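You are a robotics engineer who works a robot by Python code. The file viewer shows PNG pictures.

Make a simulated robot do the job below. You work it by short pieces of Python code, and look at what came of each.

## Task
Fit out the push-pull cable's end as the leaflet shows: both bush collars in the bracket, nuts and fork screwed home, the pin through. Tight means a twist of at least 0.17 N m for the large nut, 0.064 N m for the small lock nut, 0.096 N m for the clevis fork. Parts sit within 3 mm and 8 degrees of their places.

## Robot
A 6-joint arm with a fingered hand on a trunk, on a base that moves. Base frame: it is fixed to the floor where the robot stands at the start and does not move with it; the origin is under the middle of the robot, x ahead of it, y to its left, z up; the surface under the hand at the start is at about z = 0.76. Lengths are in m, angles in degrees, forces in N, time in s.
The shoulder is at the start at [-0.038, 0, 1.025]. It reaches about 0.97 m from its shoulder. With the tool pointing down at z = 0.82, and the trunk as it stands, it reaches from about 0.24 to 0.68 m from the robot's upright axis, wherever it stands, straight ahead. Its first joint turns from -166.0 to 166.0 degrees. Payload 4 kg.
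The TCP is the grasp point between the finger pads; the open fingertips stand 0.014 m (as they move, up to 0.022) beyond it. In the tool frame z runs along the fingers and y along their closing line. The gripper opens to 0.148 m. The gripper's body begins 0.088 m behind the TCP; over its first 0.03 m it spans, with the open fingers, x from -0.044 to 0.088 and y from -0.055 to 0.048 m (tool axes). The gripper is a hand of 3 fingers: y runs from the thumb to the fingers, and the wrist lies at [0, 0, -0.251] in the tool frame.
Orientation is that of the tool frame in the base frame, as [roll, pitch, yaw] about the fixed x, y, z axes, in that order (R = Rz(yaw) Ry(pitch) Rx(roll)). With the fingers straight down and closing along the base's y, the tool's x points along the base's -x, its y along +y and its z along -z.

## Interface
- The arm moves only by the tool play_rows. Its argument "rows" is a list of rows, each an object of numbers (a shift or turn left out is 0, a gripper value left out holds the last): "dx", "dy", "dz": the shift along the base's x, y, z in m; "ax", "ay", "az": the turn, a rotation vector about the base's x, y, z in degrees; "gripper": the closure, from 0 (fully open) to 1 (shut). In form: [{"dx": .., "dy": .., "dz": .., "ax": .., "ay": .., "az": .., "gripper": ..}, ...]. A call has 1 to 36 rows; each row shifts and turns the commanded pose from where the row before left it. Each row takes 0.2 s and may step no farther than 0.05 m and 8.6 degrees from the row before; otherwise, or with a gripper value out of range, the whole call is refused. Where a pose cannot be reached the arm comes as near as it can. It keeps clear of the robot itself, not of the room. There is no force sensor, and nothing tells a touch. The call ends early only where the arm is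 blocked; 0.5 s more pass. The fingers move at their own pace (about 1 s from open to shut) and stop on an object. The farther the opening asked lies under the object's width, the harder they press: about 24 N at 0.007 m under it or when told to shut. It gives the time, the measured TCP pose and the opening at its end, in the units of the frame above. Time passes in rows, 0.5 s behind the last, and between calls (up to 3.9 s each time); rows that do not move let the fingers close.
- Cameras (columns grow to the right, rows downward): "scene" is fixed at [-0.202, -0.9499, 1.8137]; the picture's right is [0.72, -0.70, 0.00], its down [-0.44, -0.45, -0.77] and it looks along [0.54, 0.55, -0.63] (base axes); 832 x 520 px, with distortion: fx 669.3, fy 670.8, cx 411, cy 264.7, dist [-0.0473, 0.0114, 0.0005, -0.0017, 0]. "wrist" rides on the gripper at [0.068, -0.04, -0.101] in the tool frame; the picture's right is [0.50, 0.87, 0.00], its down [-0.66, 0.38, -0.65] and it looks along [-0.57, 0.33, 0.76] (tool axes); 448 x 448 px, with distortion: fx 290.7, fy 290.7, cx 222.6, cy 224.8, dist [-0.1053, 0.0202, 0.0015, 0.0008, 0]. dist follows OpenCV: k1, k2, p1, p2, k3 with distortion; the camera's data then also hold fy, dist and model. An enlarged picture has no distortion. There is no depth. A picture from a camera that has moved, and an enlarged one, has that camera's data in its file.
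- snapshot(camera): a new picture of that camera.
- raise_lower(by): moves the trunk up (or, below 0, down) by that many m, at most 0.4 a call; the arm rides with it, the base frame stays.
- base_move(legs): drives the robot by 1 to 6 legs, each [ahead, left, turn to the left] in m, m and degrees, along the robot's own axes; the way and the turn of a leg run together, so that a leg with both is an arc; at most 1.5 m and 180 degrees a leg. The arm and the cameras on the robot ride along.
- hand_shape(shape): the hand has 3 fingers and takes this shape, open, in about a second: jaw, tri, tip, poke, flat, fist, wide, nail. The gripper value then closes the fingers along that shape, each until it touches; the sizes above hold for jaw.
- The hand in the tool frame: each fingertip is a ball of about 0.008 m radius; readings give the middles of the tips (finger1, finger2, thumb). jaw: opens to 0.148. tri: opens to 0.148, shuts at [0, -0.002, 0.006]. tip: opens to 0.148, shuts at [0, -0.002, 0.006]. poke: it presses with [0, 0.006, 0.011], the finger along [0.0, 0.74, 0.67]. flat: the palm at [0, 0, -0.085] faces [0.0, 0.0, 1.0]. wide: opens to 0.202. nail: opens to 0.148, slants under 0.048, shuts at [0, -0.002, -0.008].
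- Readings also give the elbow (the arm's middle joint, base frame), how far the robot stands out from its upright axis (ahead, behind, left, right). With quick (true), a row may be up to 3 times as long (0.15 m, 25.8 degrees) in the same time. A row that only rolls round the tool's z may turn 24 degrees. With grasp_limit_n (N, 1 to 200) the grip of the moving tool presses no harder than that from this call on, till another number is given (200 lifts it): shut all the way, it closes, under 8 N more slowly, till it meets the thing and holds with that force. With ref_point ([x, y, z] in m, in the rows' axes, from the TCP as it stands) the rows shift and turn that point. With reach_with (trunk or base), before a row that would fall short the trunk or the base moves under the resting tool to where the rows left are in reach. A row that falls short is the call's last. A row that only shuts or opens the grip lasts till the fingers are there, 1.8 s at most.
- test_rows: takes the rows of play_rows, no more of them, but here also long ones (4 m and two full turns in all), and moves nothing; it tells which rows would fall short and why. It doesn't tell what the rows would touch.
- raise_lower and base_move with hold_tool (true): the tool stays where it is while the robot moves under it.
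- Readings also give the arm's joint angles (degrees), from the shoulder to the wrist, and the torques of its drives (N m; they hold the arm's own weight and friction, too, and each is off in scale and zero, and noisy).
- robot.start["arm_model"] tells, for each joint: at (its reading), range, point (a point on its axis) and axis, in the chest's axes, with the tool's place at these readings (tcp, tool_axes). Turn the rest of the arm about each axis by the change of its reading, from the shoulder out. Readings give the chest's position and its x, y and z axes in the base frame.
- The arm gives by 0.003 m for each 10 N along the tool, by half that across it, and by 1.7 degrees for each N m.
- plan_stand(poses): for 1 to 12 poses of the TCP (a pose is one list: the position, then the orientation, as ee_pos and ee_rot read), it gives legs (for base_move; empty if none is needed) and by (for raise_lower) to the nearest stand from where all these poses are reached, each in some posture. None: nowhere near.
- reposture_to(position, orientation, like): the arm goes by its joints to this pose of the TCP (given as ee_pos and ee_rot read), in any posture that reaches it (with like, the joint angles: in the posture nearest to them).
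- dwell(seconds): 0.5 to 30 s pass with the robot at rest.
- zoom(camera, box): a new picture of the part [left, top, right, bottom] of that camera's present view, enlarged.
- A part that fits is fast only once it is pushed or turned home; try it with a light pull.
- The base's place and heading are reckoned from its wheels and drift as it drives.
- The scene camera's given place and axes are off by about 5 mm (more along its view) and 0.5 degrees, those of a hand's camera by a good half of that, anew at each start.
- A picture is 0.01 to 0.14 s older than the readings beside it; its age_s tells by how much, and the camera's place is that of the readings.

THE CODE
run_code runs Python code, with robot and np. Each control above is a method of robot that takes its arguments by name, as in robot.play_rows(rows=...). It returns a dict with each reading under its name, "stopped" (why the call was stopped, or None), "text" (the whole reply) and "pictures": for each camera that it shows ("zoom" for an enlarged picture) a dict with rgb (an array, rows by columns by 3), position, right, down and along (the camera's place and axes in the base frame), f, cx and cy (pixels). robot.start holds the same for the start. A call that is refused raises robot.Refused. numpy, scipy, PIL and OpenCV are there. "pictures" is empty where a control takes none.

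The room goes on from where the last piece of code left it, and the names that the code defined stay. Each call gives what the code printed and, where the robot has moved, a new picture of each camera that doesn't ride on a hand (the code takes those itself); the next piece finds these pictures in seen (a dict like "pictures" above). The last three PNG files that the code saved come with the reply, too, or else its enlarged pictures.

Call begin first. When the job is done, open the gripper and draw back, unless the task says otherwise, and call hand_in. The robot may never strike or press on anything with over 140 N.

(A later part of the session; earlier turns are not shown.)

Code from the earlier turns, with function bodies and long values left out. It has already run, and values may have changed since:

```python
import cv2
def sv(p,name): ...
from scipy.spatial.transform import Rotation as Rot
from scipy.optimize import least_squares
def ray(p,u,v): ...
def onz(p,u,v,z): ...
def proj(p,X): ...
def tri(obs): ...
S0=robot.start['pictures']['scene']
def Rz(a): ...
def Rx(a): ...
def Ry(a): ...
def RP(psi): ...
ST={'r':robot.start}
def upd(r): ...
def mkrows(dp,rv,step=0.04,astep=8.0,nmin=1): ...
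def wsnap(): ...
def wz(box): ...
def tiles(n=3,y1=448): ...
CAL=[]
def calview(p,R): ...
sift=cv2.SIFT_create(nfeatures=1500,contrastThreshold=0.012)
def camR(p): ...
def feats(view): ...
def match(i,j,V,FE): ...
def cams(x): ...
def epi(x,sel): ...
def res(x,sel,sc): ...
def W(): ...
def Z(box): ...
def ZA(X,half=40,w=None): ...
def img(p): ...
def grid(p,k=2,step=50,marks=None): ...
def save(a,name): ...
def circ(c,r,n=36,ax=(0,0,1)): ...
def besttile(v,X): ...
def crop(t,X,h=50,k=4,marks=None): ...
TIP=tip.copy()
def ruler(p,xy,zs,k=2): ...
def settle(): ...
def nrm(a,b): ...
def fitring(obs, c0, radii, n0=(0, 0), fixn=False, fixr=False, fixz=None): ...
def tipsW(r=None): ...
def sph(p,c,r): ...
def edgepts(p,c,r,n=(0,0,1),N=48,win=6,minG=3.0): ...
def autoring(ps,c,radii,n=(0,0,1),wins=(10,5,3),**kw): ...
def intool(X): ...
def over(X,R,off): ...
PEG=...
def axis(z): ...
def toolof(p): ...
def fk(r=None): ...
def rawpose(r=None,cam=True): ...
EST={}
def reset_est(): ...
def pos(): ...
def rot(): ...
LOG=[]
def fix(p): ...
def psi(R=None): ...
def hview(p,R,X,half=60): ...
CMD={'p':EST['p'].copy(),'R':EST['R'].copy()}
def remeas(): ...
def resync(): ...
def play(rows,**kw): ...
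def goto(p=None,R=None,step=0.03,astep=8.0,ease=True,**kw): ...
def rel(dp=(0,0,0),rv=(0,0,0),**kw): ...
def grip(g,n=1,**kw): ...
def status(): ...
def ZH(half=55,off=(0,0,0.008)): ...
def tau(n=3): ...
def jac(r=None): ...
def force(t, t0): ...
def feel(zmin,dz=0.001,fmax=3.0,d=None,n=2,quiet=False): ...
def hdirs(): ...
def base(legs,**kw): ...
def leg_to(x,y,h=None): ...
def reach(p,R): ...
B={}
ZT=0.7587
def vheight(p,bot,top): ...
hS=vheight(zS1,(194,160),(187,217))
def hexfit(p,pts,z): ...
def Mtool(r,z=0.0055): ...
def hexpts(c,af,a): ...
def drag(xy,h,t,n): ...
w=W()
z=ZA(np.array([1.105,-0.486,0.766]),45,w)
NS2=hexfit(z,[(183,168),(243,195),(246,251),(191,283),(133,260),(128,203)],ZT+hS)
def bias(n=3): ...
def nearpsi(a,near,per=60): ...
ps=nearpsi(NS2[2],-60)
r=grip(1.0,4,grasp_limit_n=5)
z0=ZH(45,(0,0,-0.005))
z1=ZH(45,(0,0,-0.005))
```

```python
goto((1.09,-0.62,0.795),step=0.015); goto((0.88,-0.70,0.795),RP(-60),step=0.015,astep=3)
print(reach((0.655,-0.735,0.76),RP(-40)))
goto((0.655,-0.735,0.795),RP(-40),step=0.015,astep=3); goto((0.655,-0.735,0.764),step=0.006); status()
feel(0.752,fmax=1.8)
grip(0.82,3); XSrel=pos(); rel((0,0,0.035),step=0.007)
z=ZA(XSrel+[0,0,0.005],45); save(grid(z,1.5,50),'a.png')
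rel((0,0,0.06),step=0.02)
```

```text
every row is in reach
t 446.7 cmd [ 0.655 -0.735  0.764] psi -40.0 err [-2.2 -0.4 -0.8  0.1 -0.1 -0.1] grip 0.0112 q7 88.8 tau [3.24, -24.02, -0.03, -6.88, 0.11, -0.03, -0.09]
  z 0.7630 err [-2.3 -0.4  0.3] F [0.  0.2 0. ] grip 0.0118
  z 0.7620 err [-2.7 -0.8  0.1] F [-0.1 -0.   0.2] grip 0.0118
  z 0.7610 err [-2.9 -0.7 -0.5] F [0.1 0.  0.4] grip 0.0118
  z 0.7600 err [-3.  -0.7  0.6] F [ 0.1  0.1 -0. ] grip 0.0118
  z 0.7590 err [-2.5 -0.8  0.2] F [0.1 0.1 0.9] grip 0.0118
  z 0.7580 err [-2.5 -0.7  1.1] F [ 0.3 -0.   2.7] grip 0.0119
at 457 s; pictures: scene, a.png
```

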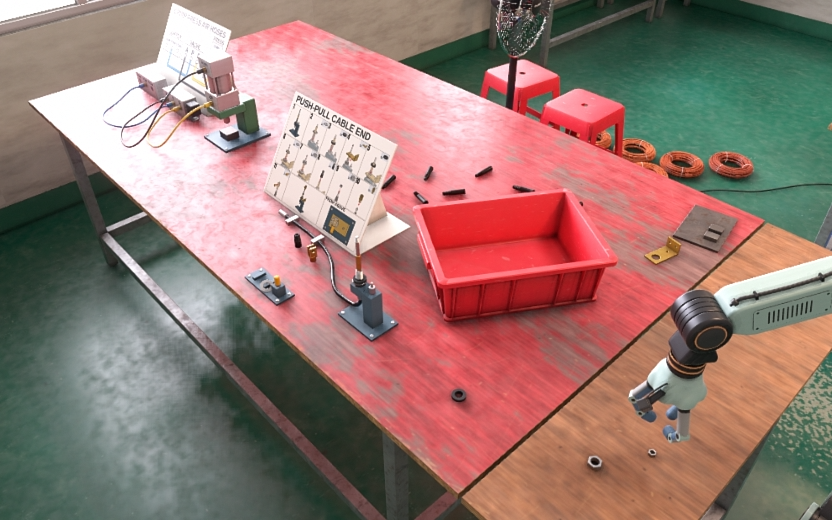

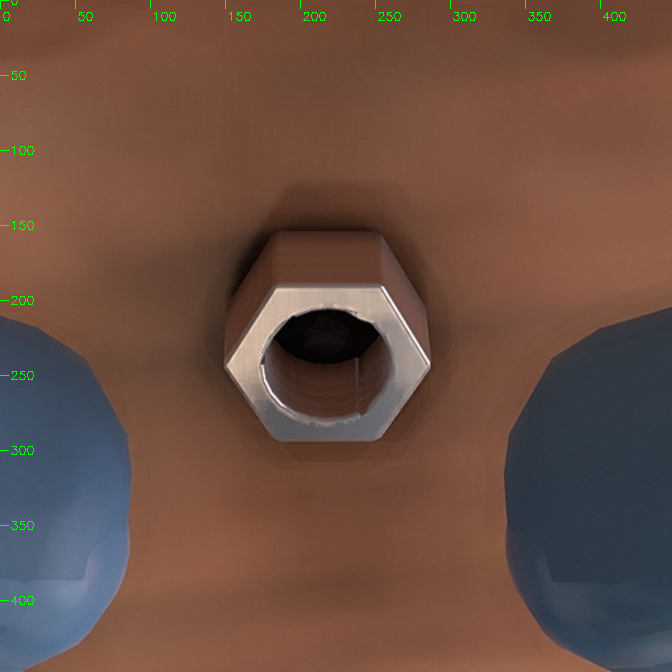

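```python
upd(robot.hand_shape(shape='jaw')); grip(0.74,2)
FC=(B['top_in_far']+B['top_in_near']+B['top_out_far']+B['top_out_near'])/4
ax_=np.array([np.cos(np.radians(-15.1)),np.sin(np.radians(-15.1)),0]); RB=RP(74.9)
pB=np.r_[FC[:2],0.7885]-0.0035*ax_
print(FC,pB)
goto((0.9,-0.70,0.87),RP(10)); goto((1.15,-0.60,0.87),RP(60)); print(reach(pB,RB),reach(pB+[0,0,0.05],RB))
goto(pB+[0,0,0.05]-bias(),RB,step=0.02); status()
goto(pB+[0,0,0.025]-bias(2),RB,step=0.008); status()
w=W(); z=ZA(FC-0.025*ax_-[0,0,0.02],90,w)
save(grid(z,2,50,[np.array(list(B.values()))]),'a.png')
```

```text
[ 1.2475 -0.4642  0.7934] [ 1.2441 -0.4633  0.7885]
every row is in reach every row is in reach
t 468.4 cmd [ 1.2464 -0.4624  0.8385] psi 74.9 err [-2.4 -1.3  1.9  0.   0.   0.1] grip 0.0381 q7 -83.2 tau [5.19, -24.26, 0.07, -6.83, 0.03, 0.08, -0.02]
t 469.8 cmd [ 1.2464 -0.4612  0.8135] psi 74.9 err [-2.5  0.4  0.9 -0.   0.   0. ] grip 0.0381 q7 -83.0 tau [4.61, -23.81, -0.15, -6.59, 0.1, 0.01, 0.0]
at 470 s; pictures: scene, a.png
```

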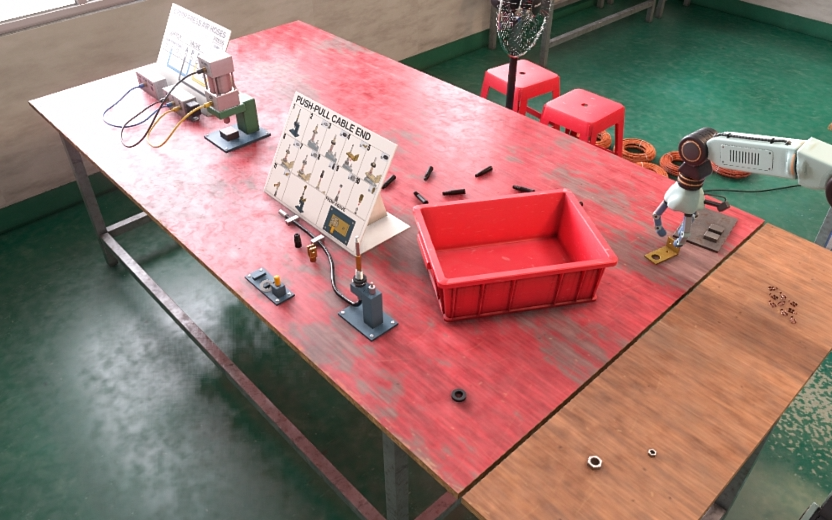

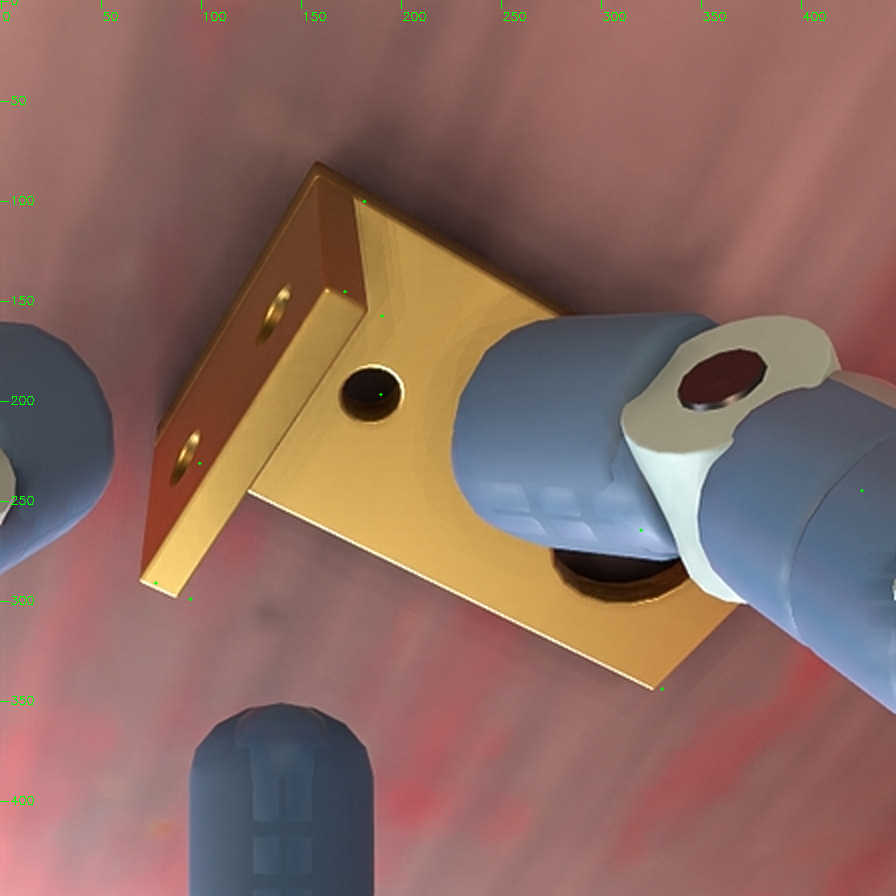

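```python
d=onz(z,164,144,0.7934)-B['top_out_far']; d2=onz(z,70,290,0.7934)-B['top_out_near']; print(d,d2)
sh=(d+d2)/2; sh[2]=0
goto(CMD['p']+sh+[0,0,-0.025],step=0.005); status()
z0=ZH(90,(0,0.025,0.025))
r=grip(0.86,2,grasp_limit_n=7); r=grip(1.0,4,grasp_limit_n=7); print(r['fingertips'],r['grip_width'])
r=grip(1.0,4,grasp_limit_n=22); status(); print(r['fingertips'])
z1=ZH(90,(0,0.025,0.025))
rel((0,0,0.012),step=0.002); status(); print(ST['r']['fingertips'])
z2=ZH(90,(0,0.025,0.025))
save(np.hstack([grid(q,1.4,50) for q in (z0,z1,z2)]),'a.png')
r=robot.zoom(camera='scene',box=[620,210,710,275]); sv(r['pictures']['zoom'],'b.png')
```

```text
[-0.0087 -0.0376  0.    ] [0.0118 0.0379 0.    ]
t 471.5 cmd [ 1.2479 -0.461   0.7885] psi 74.9 err [-2.5 -1.6 -0.8  0.   0.1  0.1] grip 0.0381 q7 -83.4 tau [5.44, -24.62, 0.03, -6.5, 0.04, 0.03, -0.08]
[[0.0059, 0.0035, 0.0052], [-0.0056, 0.0041, 0.005], [-0.0007, -0.0122, 0.0045]] 0.0064
t 475.5 cmd [ 1.2479 -0.461   0.7885] psi 74.9 err [-2.3 -1.4 -1.4  0.   0.   0.1] grip 0.0058 q7 -83.4 tau [5.09, -24.96, 0.22, -7.41, 0.08, 0.05, -0.03]
[[0.0051, 0.0044, 0.0045], [-0.0053, 0.0046, 0.0044], [-0.0004, -0.0108, 0.0041]]
t 477.1 cmd [ 1.2479 -0.461   0.8005] psi 74.9 err [-2.9 -2.1 -0.8 -0.  -0.   0. ] grip 0.0058 q7 -83.4 tau [5.32, -24.77, 0.06, -7.73, 0.11, 0.19, -0.07]
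[[0.0051, 0.0044, 0.0045], [-0.0053, 0.0046, 0.0044], [-0.0004, -0.0108, 0.0041]]
at 477 s; pictures: scene, a.png, b.png
```

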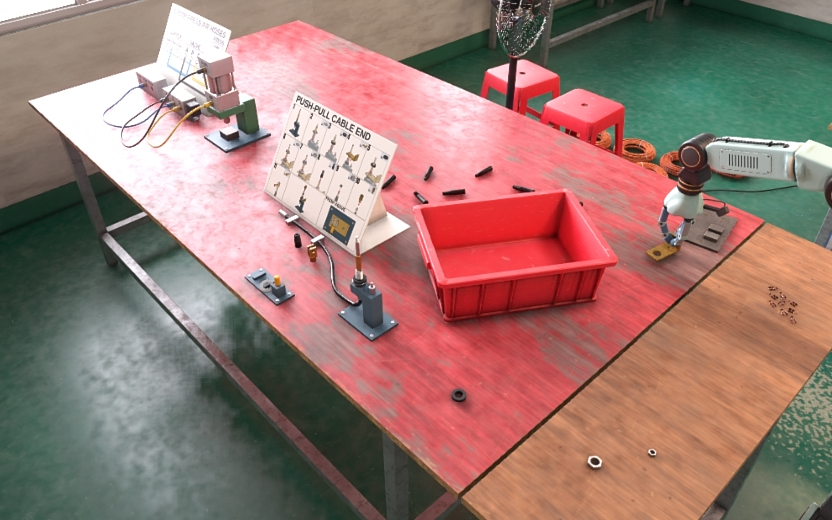

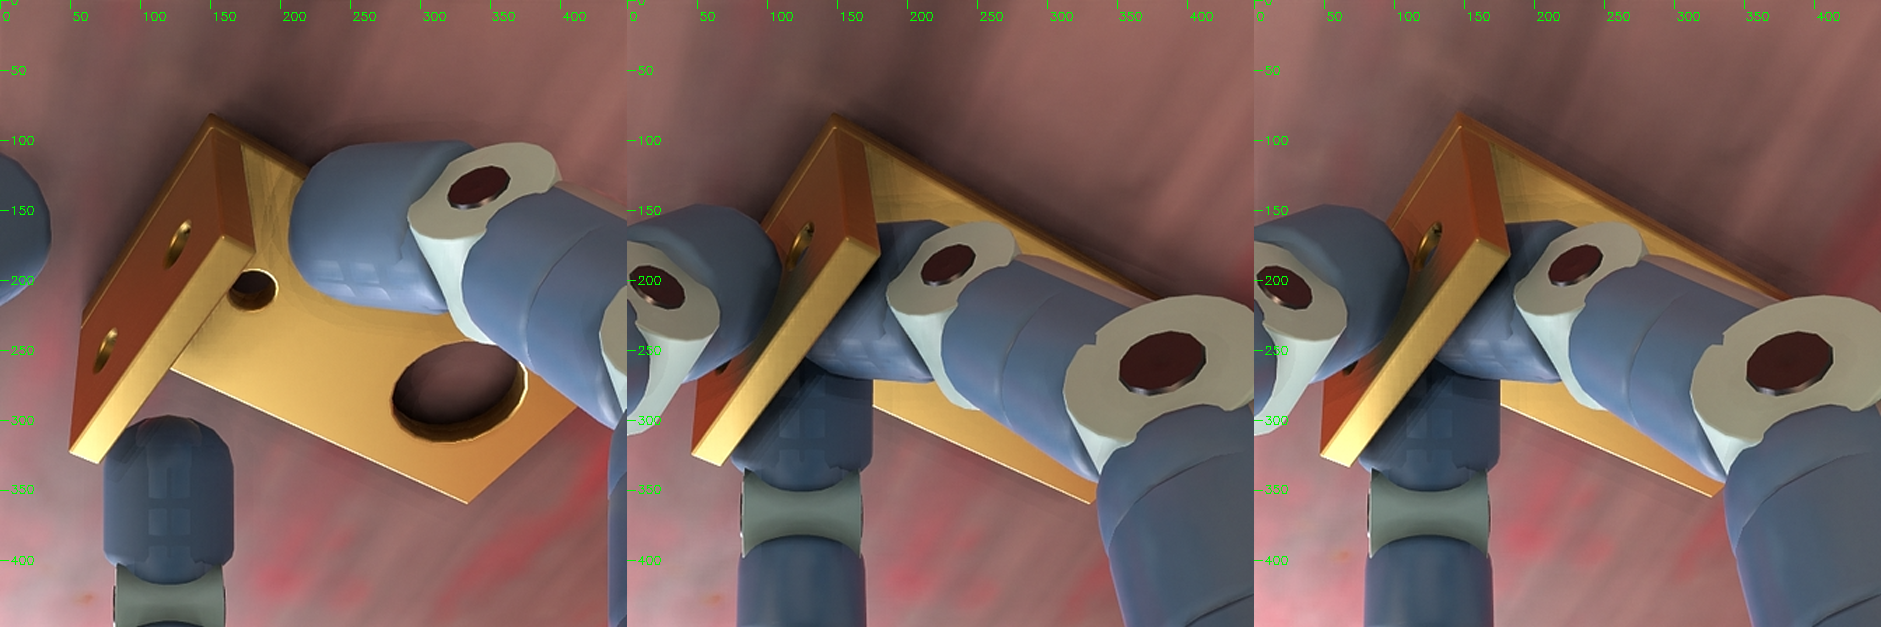

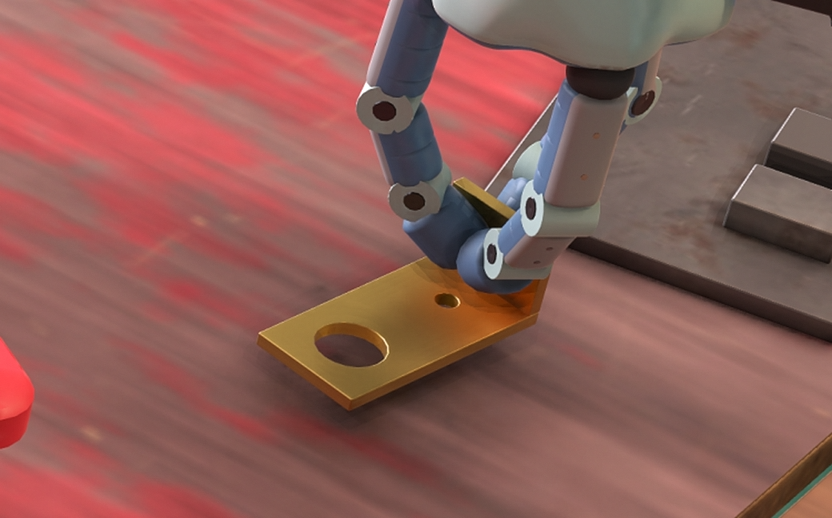

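```python
upd(robot.dwell(seconds=10)); z3=ZH(90,(0,0.025,0.025))
g=lambda q:cv2.cvtColor(img(q),cv2.COLOR_RGB2GRAY).astype(np.float32)
for nm,(u,v) in dict(end=(325,350),top=(60,325),base=(150,90)).items():
    res_=cv2.matchTemplate(g(z3)[v-25:v+25,u-25:u+25],g(z2)[v-15:v+15,u-15:u+15],cv2.TM_CCOEFF_NORMED); print(nm,np.array(cv2.minMaxLoc(res_)[3])-10)
save(grid(z3,2,50),'a.png')
```

```text
end [0 0]
top [0 0]
base [0 0]
at 487 s; pictures: scene, a.png
```

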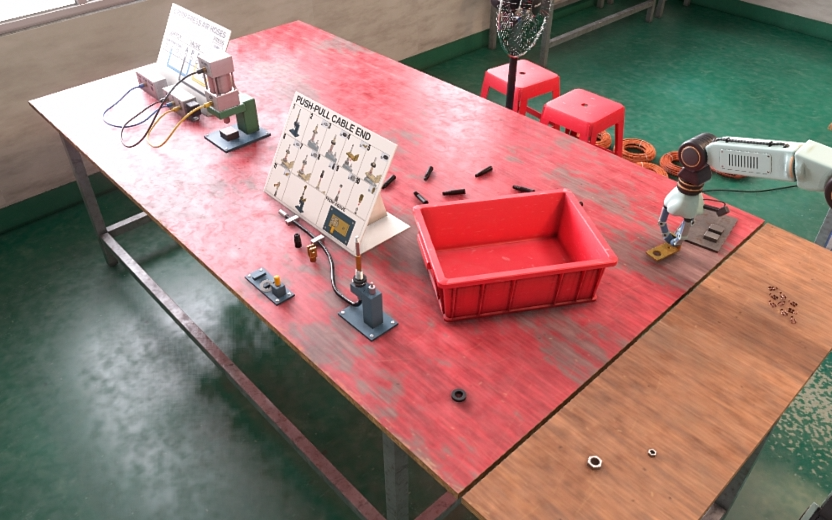

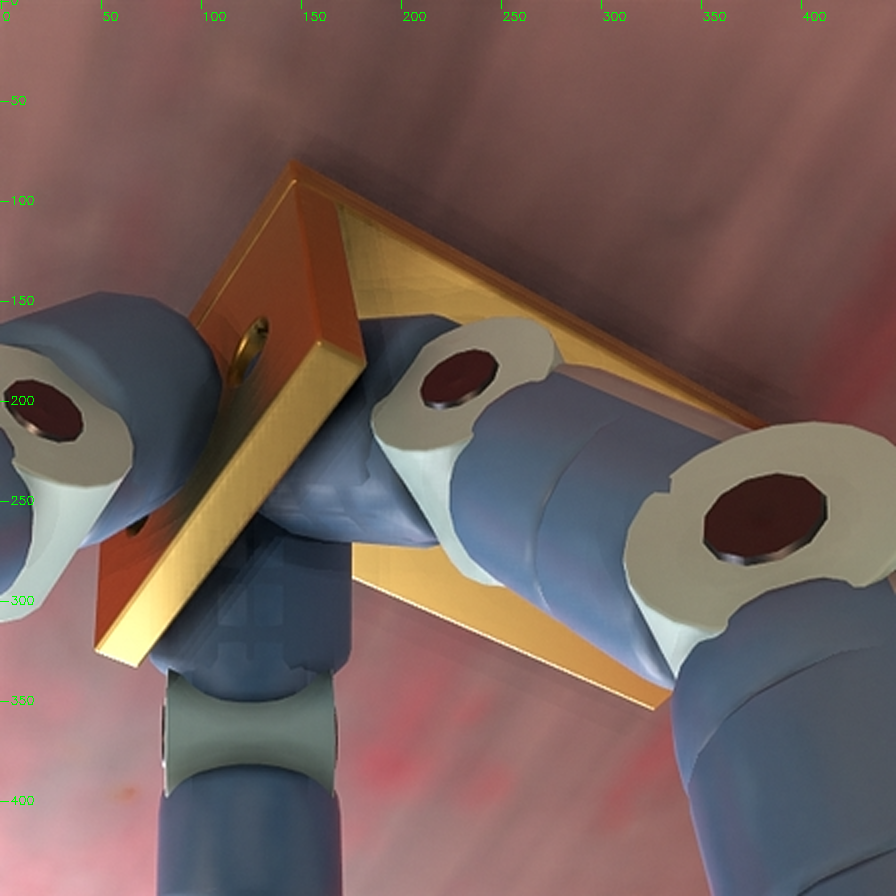

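```python
Le,Li,Lo,Wd,Hh,Tk=-0.0201,0.0562,0.0606,0.01945,0.0292,0.005
BM=dict(ton=(Lo,-Wd,Hh),tin=(Li,-Wd,Hh),tof=(Lo,Wd,Hh),tif=(Li,Wd,Hh),pon=(Lo,-Wd,0),bon=(Lo,-Wd,-Tk),ef=(Le,Wd,0),en=(Le,-Wd,0),pin=(Li,-Wd,0),pif=(Li,Wd,0),big=(0,0,0),small=(0.0417,0,0))
def pnp(obs,p0,Ri,model=BM,flat=False):
    def un(x): return p0+x[:3],Rot.from_rotvec(x[3:]*([0,0,1] if flat else 1)).as_matrix()@Ri
    def f(x):
        p,R=un(x); return np.r_[np.concatenate([proj(q,p+R@np.array(model[k]))-np.array(uv) for q,d in obs for k,uv in d.items()]),x*1e-3]
    s=least_squares(f,np.zeros(6),x_scale=[1e-3]*3+[.02]*3); p,R=un(s.x); return p,R,np.sqrt(np.mean(s.fun[:-6]**2))
Pb0=np.array([1.1913,-0.4487,0.764])
a=pnp([(z0,dict(ton=(160,168.6),tin=(183,179),tof=(49.3,323),tif=(70,330.7),ef=(333.6,359.3),pon=(151,91),bon=(150.5,81),pif=(122,263),big=(328,280),small=(181,206)))],Pb0,Rz(-15.1))
print(a[0],Rot.from_matrix(a[1]).as_euler('xyz',degrees=True),a[2])
a3=pnp([(z3,dict(ton=(159,170),tin=(183,181),tof=(47,325),tif=(68,333),pon=(147,90),bon=(146,80),ef=(327,354),pin=(169,102)))],Pb0,Rz(-15.1))
print(a3[0],Rot.from_matrix(a3[1]).as_euler('xyz',degrees=True),a3[2])
a4=pnp([(z0,dict(ton=(160,168.6),tin=(183,179),tof=(49.3,323),tif=(70,330.7),ef=(333.6,359.3),pon=(151,91),bon=(150.5,81),pin=(172,103)))],Pb0,Rz(-15.1))
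print(a4[0],Rot.from_matrix(a4[1]).as_euler('xyz',degrees=True),a4[2])
BH_p=z3['tR'].T@(a3[0]-z3['tp']); BH_R=z3['tR'].T@a3[1]; print(BH_p,BH_R); ZB_REF=z3
rel((0,0,0.10),step=0.012); b=np.array(ST['r']['robot x, y, heading'][:2])
goto((b[0]-0.10,b[1]+0.42,1.08),RP(90),step=0.02,astep=3); goto((b[0]-0.30,b[1]+0.28,1.12),RP(150),step=0.02,astep=4); status()
r=base([[0,0.12,0]]); sv(ZH(90,(0,0.025,0.025)),'a.png')
```

```text
[ 1.1892 -0.448   0.7617] [  1.2159   2.2086 -13.0698] 9.997901868365473
[ 1.1929 -0.4497  0.7749] [  0.3907  -1.5603 -15.5569] 0.9431704053235282
[ 1.1921 -0.4492  0.7639] [  0.4688   0.1968 -15.1248] 0.714664768144936
[0.0006 0.0538 0.0247] [[ 0.0089 -0.9999  0.007 ]
 [-0.9996 -0.0087  0.0269]
 [-0.0269 -0.0072 -0.9996]]
t 498.3 cmd [ 0.8556 -0.879   1.12  ] psi 150.0 err [-2.6 -1.3  0.6 -0.4 -0.1  0.1] grip 0.0059 q7 -107.2 tau [1.84, -11.6, 0.43, -7.31, 0.09, 0.1, -0.04]
base [1.1516, -1.2797, 178.2] t 500.1 ee [0.849, -0.9998, 1.1212] None
at 500 s; pictures: scene, a.png
```

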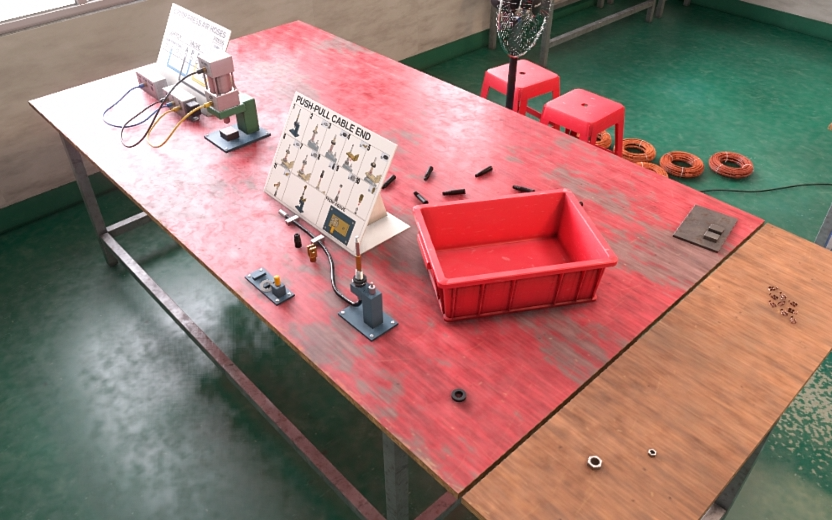

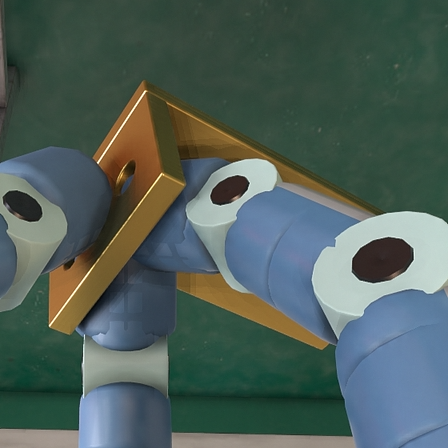

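```python
r=base(leg_to(0.75,-1.42)); r=base([[0,0,-179.0]]); 
r=base(leg_to(-0.04,-1.36,-1.0))
b=np.array(ST['r']['robot x, y, heading'][:2]); print(psi(CMD['R']))
goto((b[0]+0.36,b[1]+0.12,1.15),RP(20),step=0.02,astep=5); status()
w=W(); save(grid(w,2,50),'a.png')
```

```text
base [0.7526, -1.419, 178.1] t 503.0 ee [0.452, -1.1389, 1.1224] None
base [0.7583, -1.4186, -3.8] t 510.6 ee [1.0463, -1.7133, 1.1212] None
base [-0.0344, -1.3645, -1.6] t 515.3 ee [0.2695, -1.6388, 1.1215] None
-29.567717072694425
t 519.9 cmd [ 0.3256 -1.2445  1.15  ] psi 20.0 err [ 0.2 -2.  -1.4 -0.3  0.  -0.3] grip 0.0059 q7 -89.8 tau [-0.05, -11.22, 0.05, -7.43, 0.16, 0.06, -0.05]
at 520 s; pictures: scene, a.png
```

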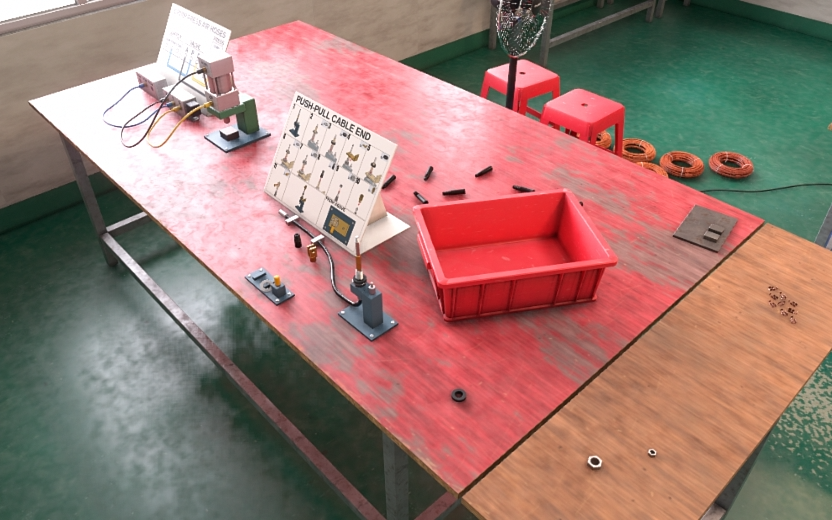

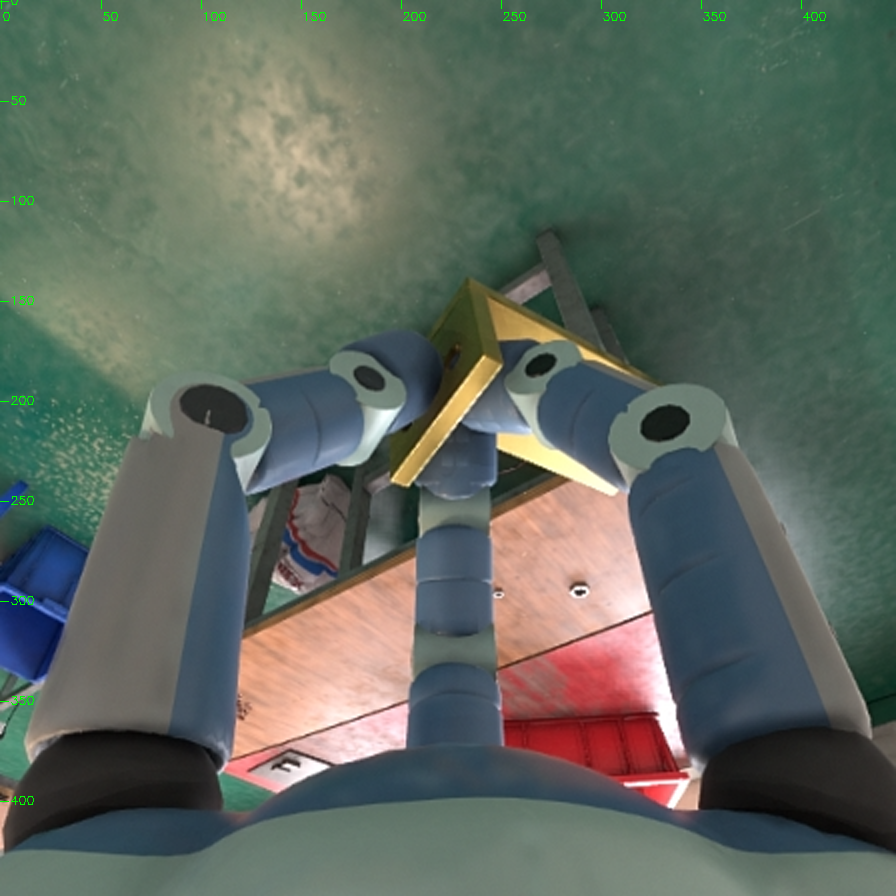

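```python
print('leg foot',onz(w,274,116,0),'(was 0.37,-0.82)','nutL',onz(w,290,296,0.768),'edge',onz(w,125,317,0.759),onz(w,280,243,0.759))
print('nutL by scene',onz(S0,595,461,0.768), 'bushD by scene',onz(S0,459,394,0.768))
goto(R=RP(70),astep=5); w=W(); save(grid(w,2,50),'a.png')
```

```text
leg foot [ 0.3918 -0.8239  0.    ] (was 0.37,-0.82) nutL [ 0.5668 -0.6704  0.768 ] edge [ 1.0275 -0.8935  0.759 ] [ 0.48   -0.8558  0.759 ]
nutL by scene [ 0.534  -0.6758  0.768 ] bushD by scene [ 0.4716 -0.3953  0.768 ]
at 523 s; pictures: scene, a.png
```

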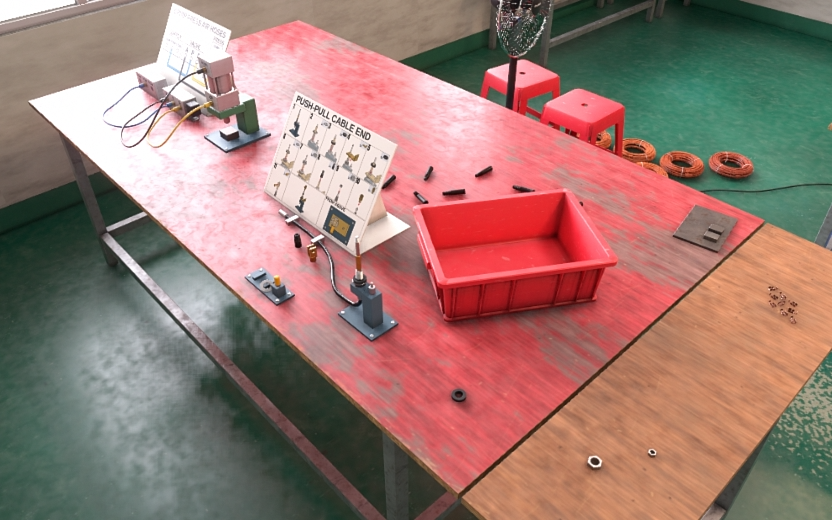

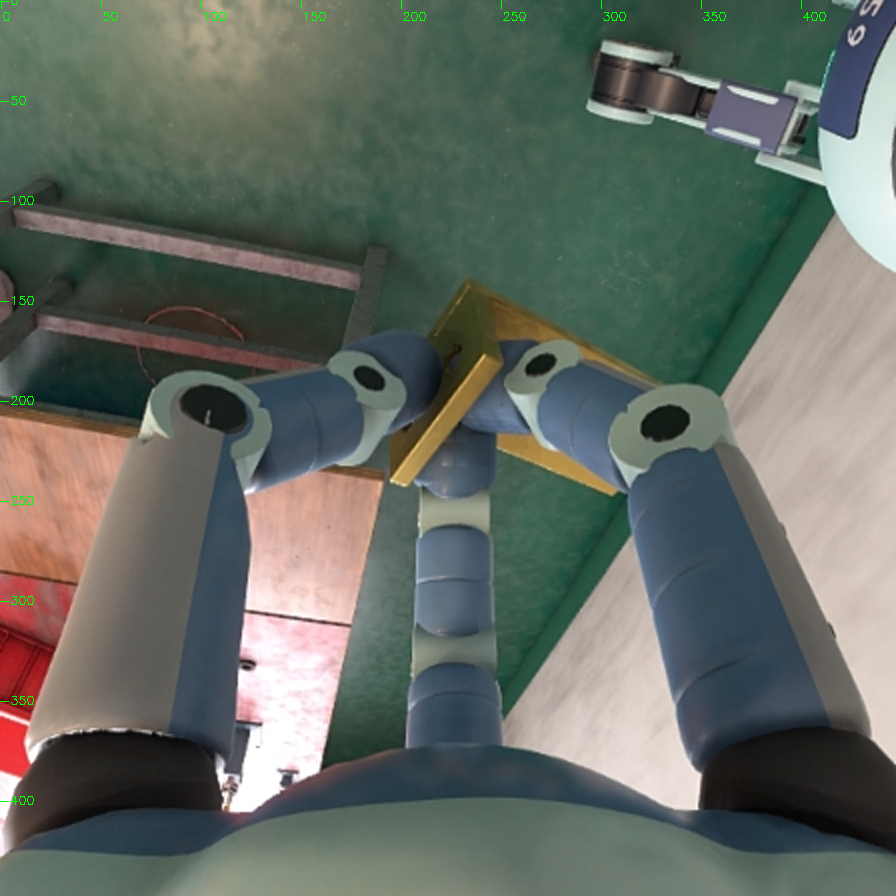

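```python
E=np.array([onz(w,u,v,0.759)[:2] for u,v in ((190,240),(174,312),(161,380))]); print(E)
print('wall',onz(w,385,140,0),onz(w,252,337,0))
k=np.polyfit(E[:,1],E[:,0],1); hd=-np.degrees(np.arctan(k[0])); print('edge line',k,'heading',hd)
goto((b[0]+0.33,b[1]+0.0,1.15),RP(0),step=0.02,astep=6)
r=base(leg_to(np.polyval(k,-1.30)-0.37,-1.30,hd))
r=base(leg_to(np.polyval(k,-0.7)-0.37,-0.7))
r=base(leg_to(np.polyval(k,-0.12)-0.36,-0.12))
w=W(); save(grid(w,2,50),'a.png')
```

```text
[[ 0.3361 -0.8479]
 [ 0.3556 -0.5374]
 [ 0.383   0.0162]]
wall [-0.5049 -0.9136  0.    ] [-0.3101  0.9476  0.    ]
edge line [0.0538 0.3828] heading -3.077845678859742
base [-0.0555, -1.296, -3.0] t 527.4 ee [0.2733, -1.3124, 1.1504] None
base [-0.0196, -0.6963, -3.6] t 533.1 ee [0.3074, -0.7172, 1.1503] None
base [0.0254, -0.1295, -4.7] t 538.4 ee [0.3471, -0.1505, 1.1496] None
at 538 s; pictures: scene, a.png
```

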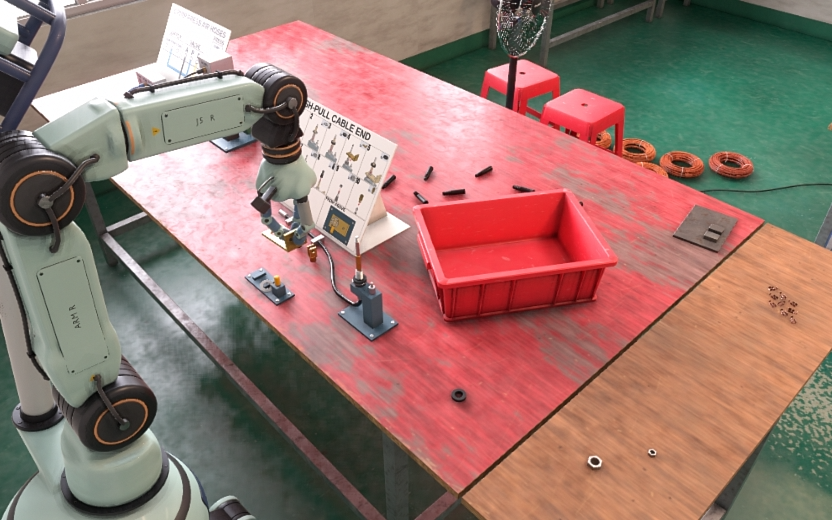

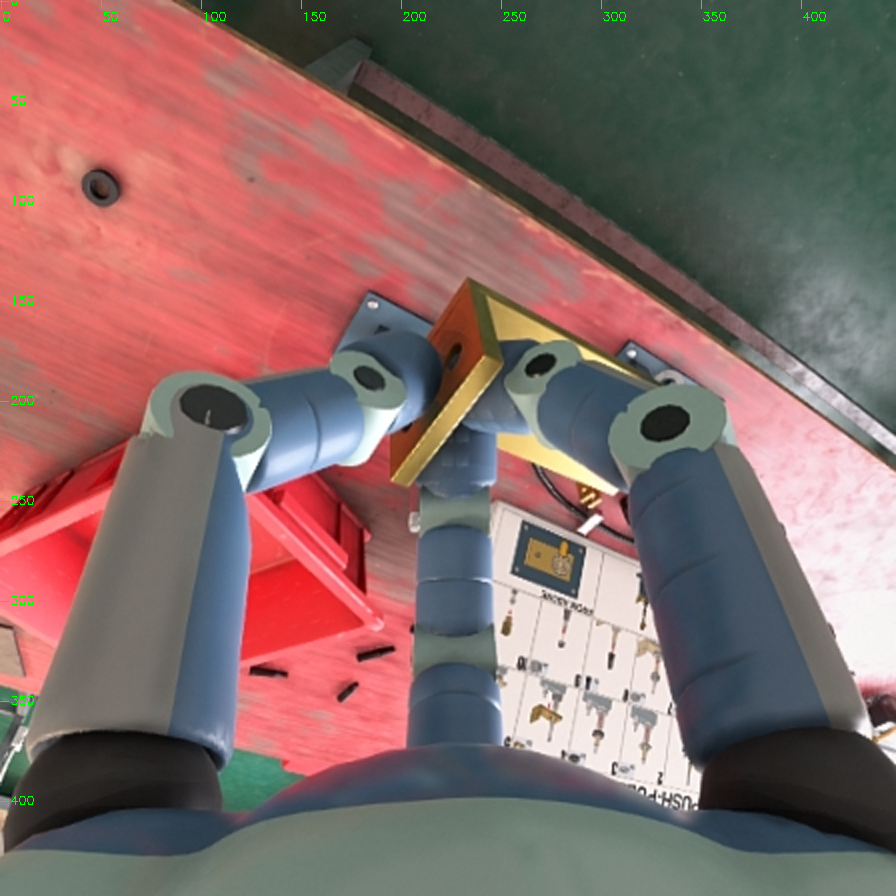

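```python
r=base([[0.04,0,1.5]])
G={'R':np.eye(3),'t':np.zeros(3)}   # world = R odo + t
_raw0=rawpose
def rawpose(r=None,cam=True):
    p,R=_raw0(r,cam); return G['R']@p+G['t'],G['R']@R
def toodo(rows):
    out=[]
    for w_ in rows:
        q=dict(w_)
        for ks in (('dx','dy','dz'),('ax','ay','az')):
            if any(k in w_ for k in ks):
                v=G['R'].T@np.array([w_.get(k,0.) for k in ks]); q.update(dict(zip(ks,map(float,v))))
        out.append(q)
    return out
def play(rows,**kw):
    for i in range(0,len(rows),36):
        part=rows[i:i+36]; r=upd(robot.play_rows(rows=toodo(part),**kw))
        if r.get('stopped'): print(r['text']); resync(); return r
        for w_ in part:
            CMD['p']=CMD['p']+np.array([w_.get(k,0.) for k in ('dx','dy','dz')]); CMD['R']=Rot.from_rotvec([w_.get(k,0.) for k in ('ax','ay','az')],degrees=True).as_matrix()@CMD['R']
    remeas(); EST['inn']=np.r_[(EST['p']-CMD['p'])*1000,Rot.from_matrix(EST['R']@CMD['R'].T).as_rotvec(degrees=True)]; LOG.append(EST['inn'])
    return r
def reach(p,R):
    d=np.array(p)-CMD['p']; rv=Rot.from_matrix(R@CMD['R'].T).as_rotvec(degrees=True)
    return robot.test_rows(rows=toodo([dict(dx=d[0],dy=d[1],dz=d[2],ax=rv[0],ay=rv[1],az=rv[2])]))['text'].split('\n')[0][:160]
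def force(t,t0):
    J=jac()[:3]; wt=1/np.array([.25,.4,9,.25,.06,.07,.04]); return G['R']@np.linalg.lstsq(J.T*wt[:,None],-(t-t0)*wt,rcond=None)[0]
def regrade(dR,dt):
    # new world = dR old world + dt
    G['R'],G['t']=dR@G['R'],dR@G['t']+dt
    for D in (CMD,EST): D['p'],D['R']=dR@D['p']+dt,dR@D['R']
def robotw():
    x_,y_,h_=ST['r']['robot x, y, heading']; return (G['R']@[x_,y_,0]+G['t'])[:2],h_+np.degrees(np.arctan2(G['R'][1,0],G['R'][0,0]))
def plane_feats(T,mask=None):
    P=[];D=[]
    for t in T:
        k,d=sift.detectAndCompute(np.ascontiguousarray(img(t)[:,:,1]),None)
        if d is None: continue
        n=(np.array([q.pt for q in k])-[t['cx'],t['cy']])/t['f']; dr=np.c_[n,np.ones(len(n))]@camR(t).T; o=np.array(t['position'])
        s=(ZT-o[2])/dr[:,2]; ok=(s>0)&(s<0.8)
        P.append((o+dr*s[:,None])[ok,:2]); D.append(np.sqrt(d/(d.sum(1,keepdims=True)+1e-9))[ok])
    return np.concatenate(P),np.concatenate(D).astype(np.float32)
MAP=[plane_feats(v['T']) for v in CAL]
def register(T=None,maxd=0.15):
    T=[fix(t) for t in tiles(y1=290)] if T is None else T
    P,D=plane_feats(T); A_=[];B_=[]
    for Pm,Dm in MAP:
        for a,b_ in cv2.BFMatcher().knnMatch(D,Dm,k=2):
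            if a.distance<0.8*b_.distance and np.linalg.norm(P[a.queryIdx]-Pm[a.trainIdx])<maxd: A_.append(P[a.queryIdx]);B_.append(Pm[a.trainIdx])
    A_=np.array(A_);B_=np.array(B_)
    Mx,inl=cv2.estimateAffinePartial2D(A_*1000,B_*1000,method=cv2.RANSAC,ransacReprojThreshold=1.5,maxIters=20000); inl=inl.ravel()>0
    a,b_=A_[inl],B_[inl]; ca,cb=a.mean(0),b_.mean(0); H=(a-ca).T@(b_-cb); th=np.degrees(np.arctan2(H[0,1]-H[1,0],H[0,0]+H[1,1]))
    dR=Rz(th); dt=np.r_[cb-dR[:2,:2]@ca,0]
    print('register: %d/%d inliers, scale %.4f, turn %.2f, shift at rod'%(inl.sum(),len(inl),np.hypot(Mx[0,0],Mx[1,0]),th),np.round((dR@TIP+dt-TIP)*1000,1),'spread',a.std(0))
    return dR,dt
goto((0.52,-0.10,1.09),RP(-5),step=0.02); status()
dR,dt=register(); regrade(dR,dt); print(robotw()); status()
w=W(); save(grid(w,2,50,[TIP,PEG]),'a.png')
```

```text
base [0.0584, -0.1324, -2.9] t 539.6 ee [0.3879, -0.1442, 1.1485] None
t 542.0 cmd [ 0.52 -0.1   1.09] psi -5.0 err [-1.4 -0.9  1.2 -0.   0.   0.2] grip 0.0059 q7 -80.8 tau [0.05, -15.01, 0.13, -7.77, 0.11, 0.2, -0.04]
register: 556/904 inliers, scale 1.0008, turn 3.09, shift at rod [-73.    0.4   0. ] spread [0.0936 0.1595]
(array([-0.0101, -0.155 ]), np.float64(0.18830140008803475))
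t 542.0 cmd [ 0.4489 -0.0978  1.09  ] psi -1.9 err [-1.4 -0.9  1.2 -0.   0.   0.2] grip 0.0059 q7 -80.8 tau [0.05, -15.01, 0.13, -7.77, 0.11, 0.2, -0.04]
at 542 s; pictures: scene, a.png
```

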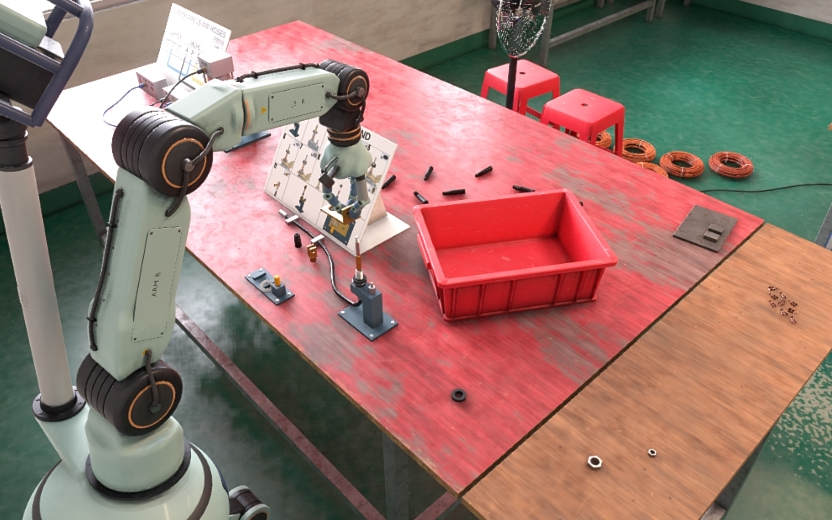

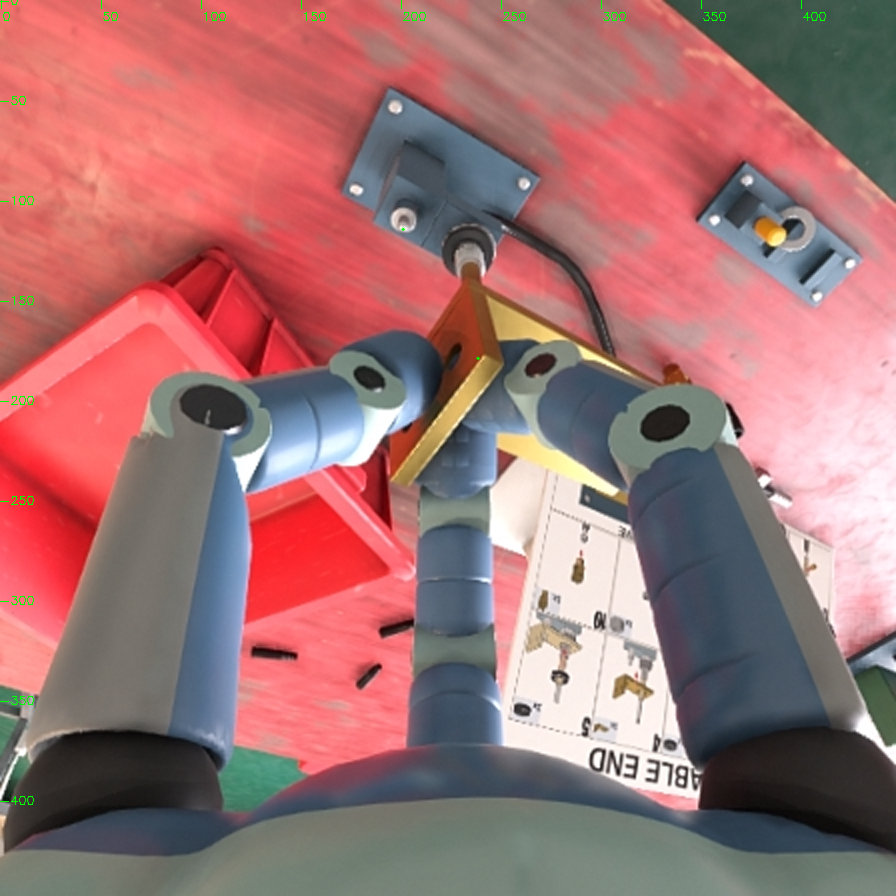

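```python
def same(z,ref,pts,h=15,s=12):
    g=lambda q:cv2.GaussianBlur(cv2.Canny(img(q),40,100).astype(np.float32),(0,0),1.2)
    a,b_=g(z),g(ref); out=[]
    for u,v in pts:
        res_=cv2.matchTemplate(a[v-h-s:v+h+s,u-h-s:u+h+s],b_[v-h:v+h,u-h:u+h],cv2.TM_CCOEFF_NORMED); out.append(tuple(np.array(cv2.minMaxLoc(res_)[3])-s))
    return np.array(out).tolist()
z=ZH(90,(0,0.025,0.025)); print('slip px',same(z,ZB_REF,[(325,350),(60,325),(150,90),(170,175)]))
ang=np.degrees(np.arctan2(PEG[1]-TIP[1],PEG[0]-TIP[0])); RBw=Rz(ang); RT=RBw@BH_R.T; print(ang,psi(RT))
def brk(ztop,dxy=(0,0)): return axis(ztop)+np.r_[dxy,0]-RT@BH_p
goto(brk(1.015)-bias(1),RT,step=0.015); status()
goto(brk(0.998)-bias(2),RT,step=0.005); status()
def brkmarks():
    p=pos()+rot()@BH_p; R=rot()@BH_R
    return [p+np.array(list(BM.values()))@R.T,circ(p,0.011,24,R[:,2]),circ(p+R[:,0]*0.0417,0.0035,12,R[:,2])]
w=W(); z=ZA(axis(0.94)+[0,-0.02,0],110,w)
save(grid(z,2,50,[TIP,PEG,circ(axis(0.895),0.0068,24),circ(axis(0.8728),0.0148,24)]),'a.png')
r=robot.zoom(camera='scene',box=[315,205,405,300]); sv(r['pictures']['zoom'],'b.png')
```

```text
slip px [[0, 1], [2, 4], [-10, 11], [2, 7]]
-91.23801042570939 -0.7308850018174448
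t 543.7 cmd [ 0.4886 -0.1172  1.0383] psi -0.7 err [-0.2 -1.8  0.8 -0.1 -0.1  0. ] grip 0.0059 q7 -86.1 tau [-0.13, -17.69, -0.09, -7.38, 0.04, 0.03, 0.0]
t 544.7 cmd [ 0.488  -0.1167  1.0213] psi -0.7 err [-0.2 -0.9  0.5 -0.1 -0.2  0. ] grip 0.0059 q7 -86.0 tau [0.03, -17.44, -0.05, -7.5, 0.13, 0.03, -0.05]
at 545 s; pictures: scene, a.png, b.png
```

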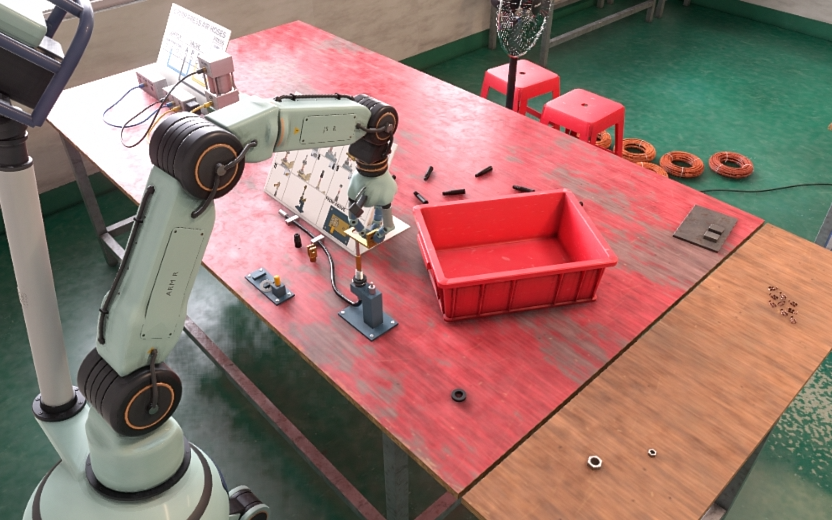

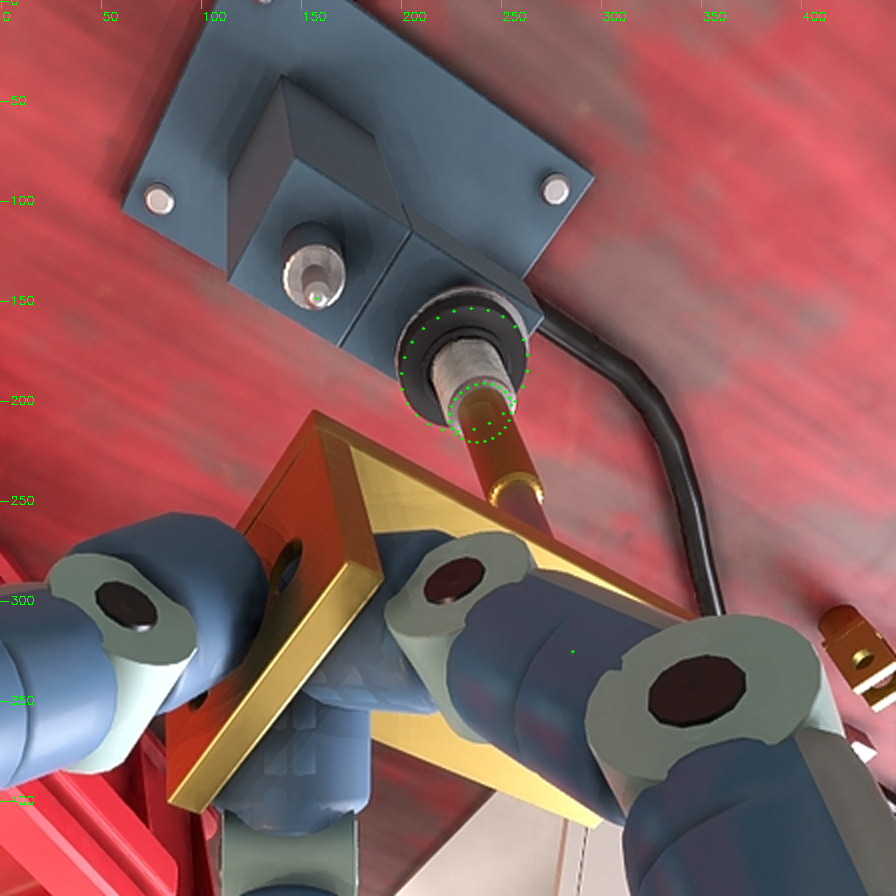

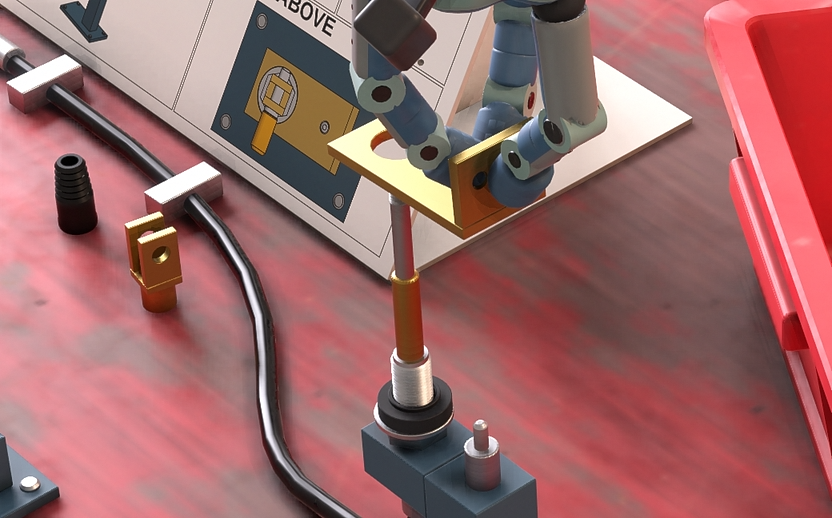

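```python
z=ZH(90,(0,0.025,0.025)); save(grid(z,2,50,brkmarks()),'a.png')
```

```text
at 545 s; pictures: a.png
```

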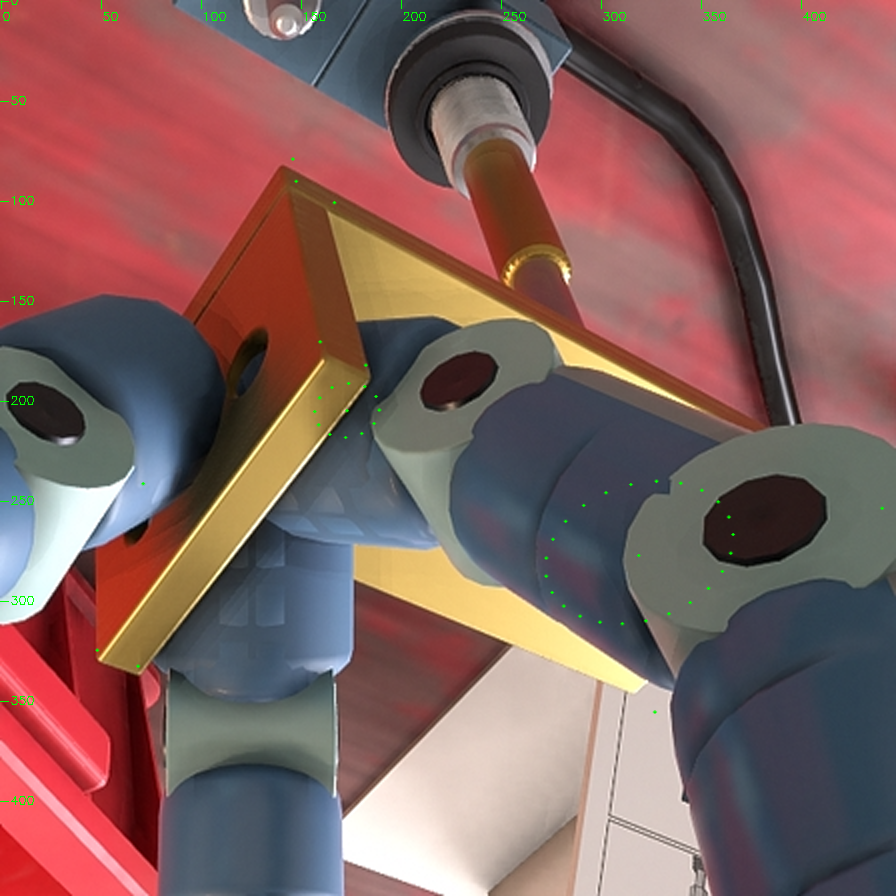

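```python
def refit(z,d):
    global BH_p,BH_R,RT
    a=pnp([(z,d)],z['tp']+z['tR']@BH_p,z['tR']@BH_R)
    print('bracket hole',a[0],'rpy',Rot.from_matrix(a[1]).as_euler('xyz',degrees=True),'rms',a[2])
    BH_p=z['tR'].T@(a[0]-z['tp']); BH_R=z['tR'].T@a[1]; RT=RBw@BH_R.T; print(BH_p)
refit(z,dict(ton=(162,178),tin=(185,188),tof=(49,329),tif=(69,337),pon=(143,93),bon=(141,83),ef=(319,346),pin=(164,105)))
goto(brk(1.000)-bias(2),RT,step=0.004,astep=2); status()
z=ZH(90,(0,0.025,0.025)); save(grid(z,2,50,brkmarks()+[TIP,PEG]),'a.png')
r=robot.zoom(camera='scene',box=[325,205,395,285]); sv(r['pictures']['zoom'],'b.png')
```

```text
bracket hole [ 0.489  -0.0637  0.9956] rpy [  0.0463  -2.7843 -91.4689] rms 0.8805446854309213
[-0.0006  0.0533  0.0275]
t 545.4 cmd [ 0.4864 -0.1175  1.0235] psi -0.5 err [ 0.4 -1.3  1.6 -0.3 -0.1 -0.2] grip 0.0059 q7 -88.3 tau [0.24, -17.32, -0.12, -7.64, 0.27, 0.13, -0.12]
at 545 s; pictures: scene, a.png, b.png
```

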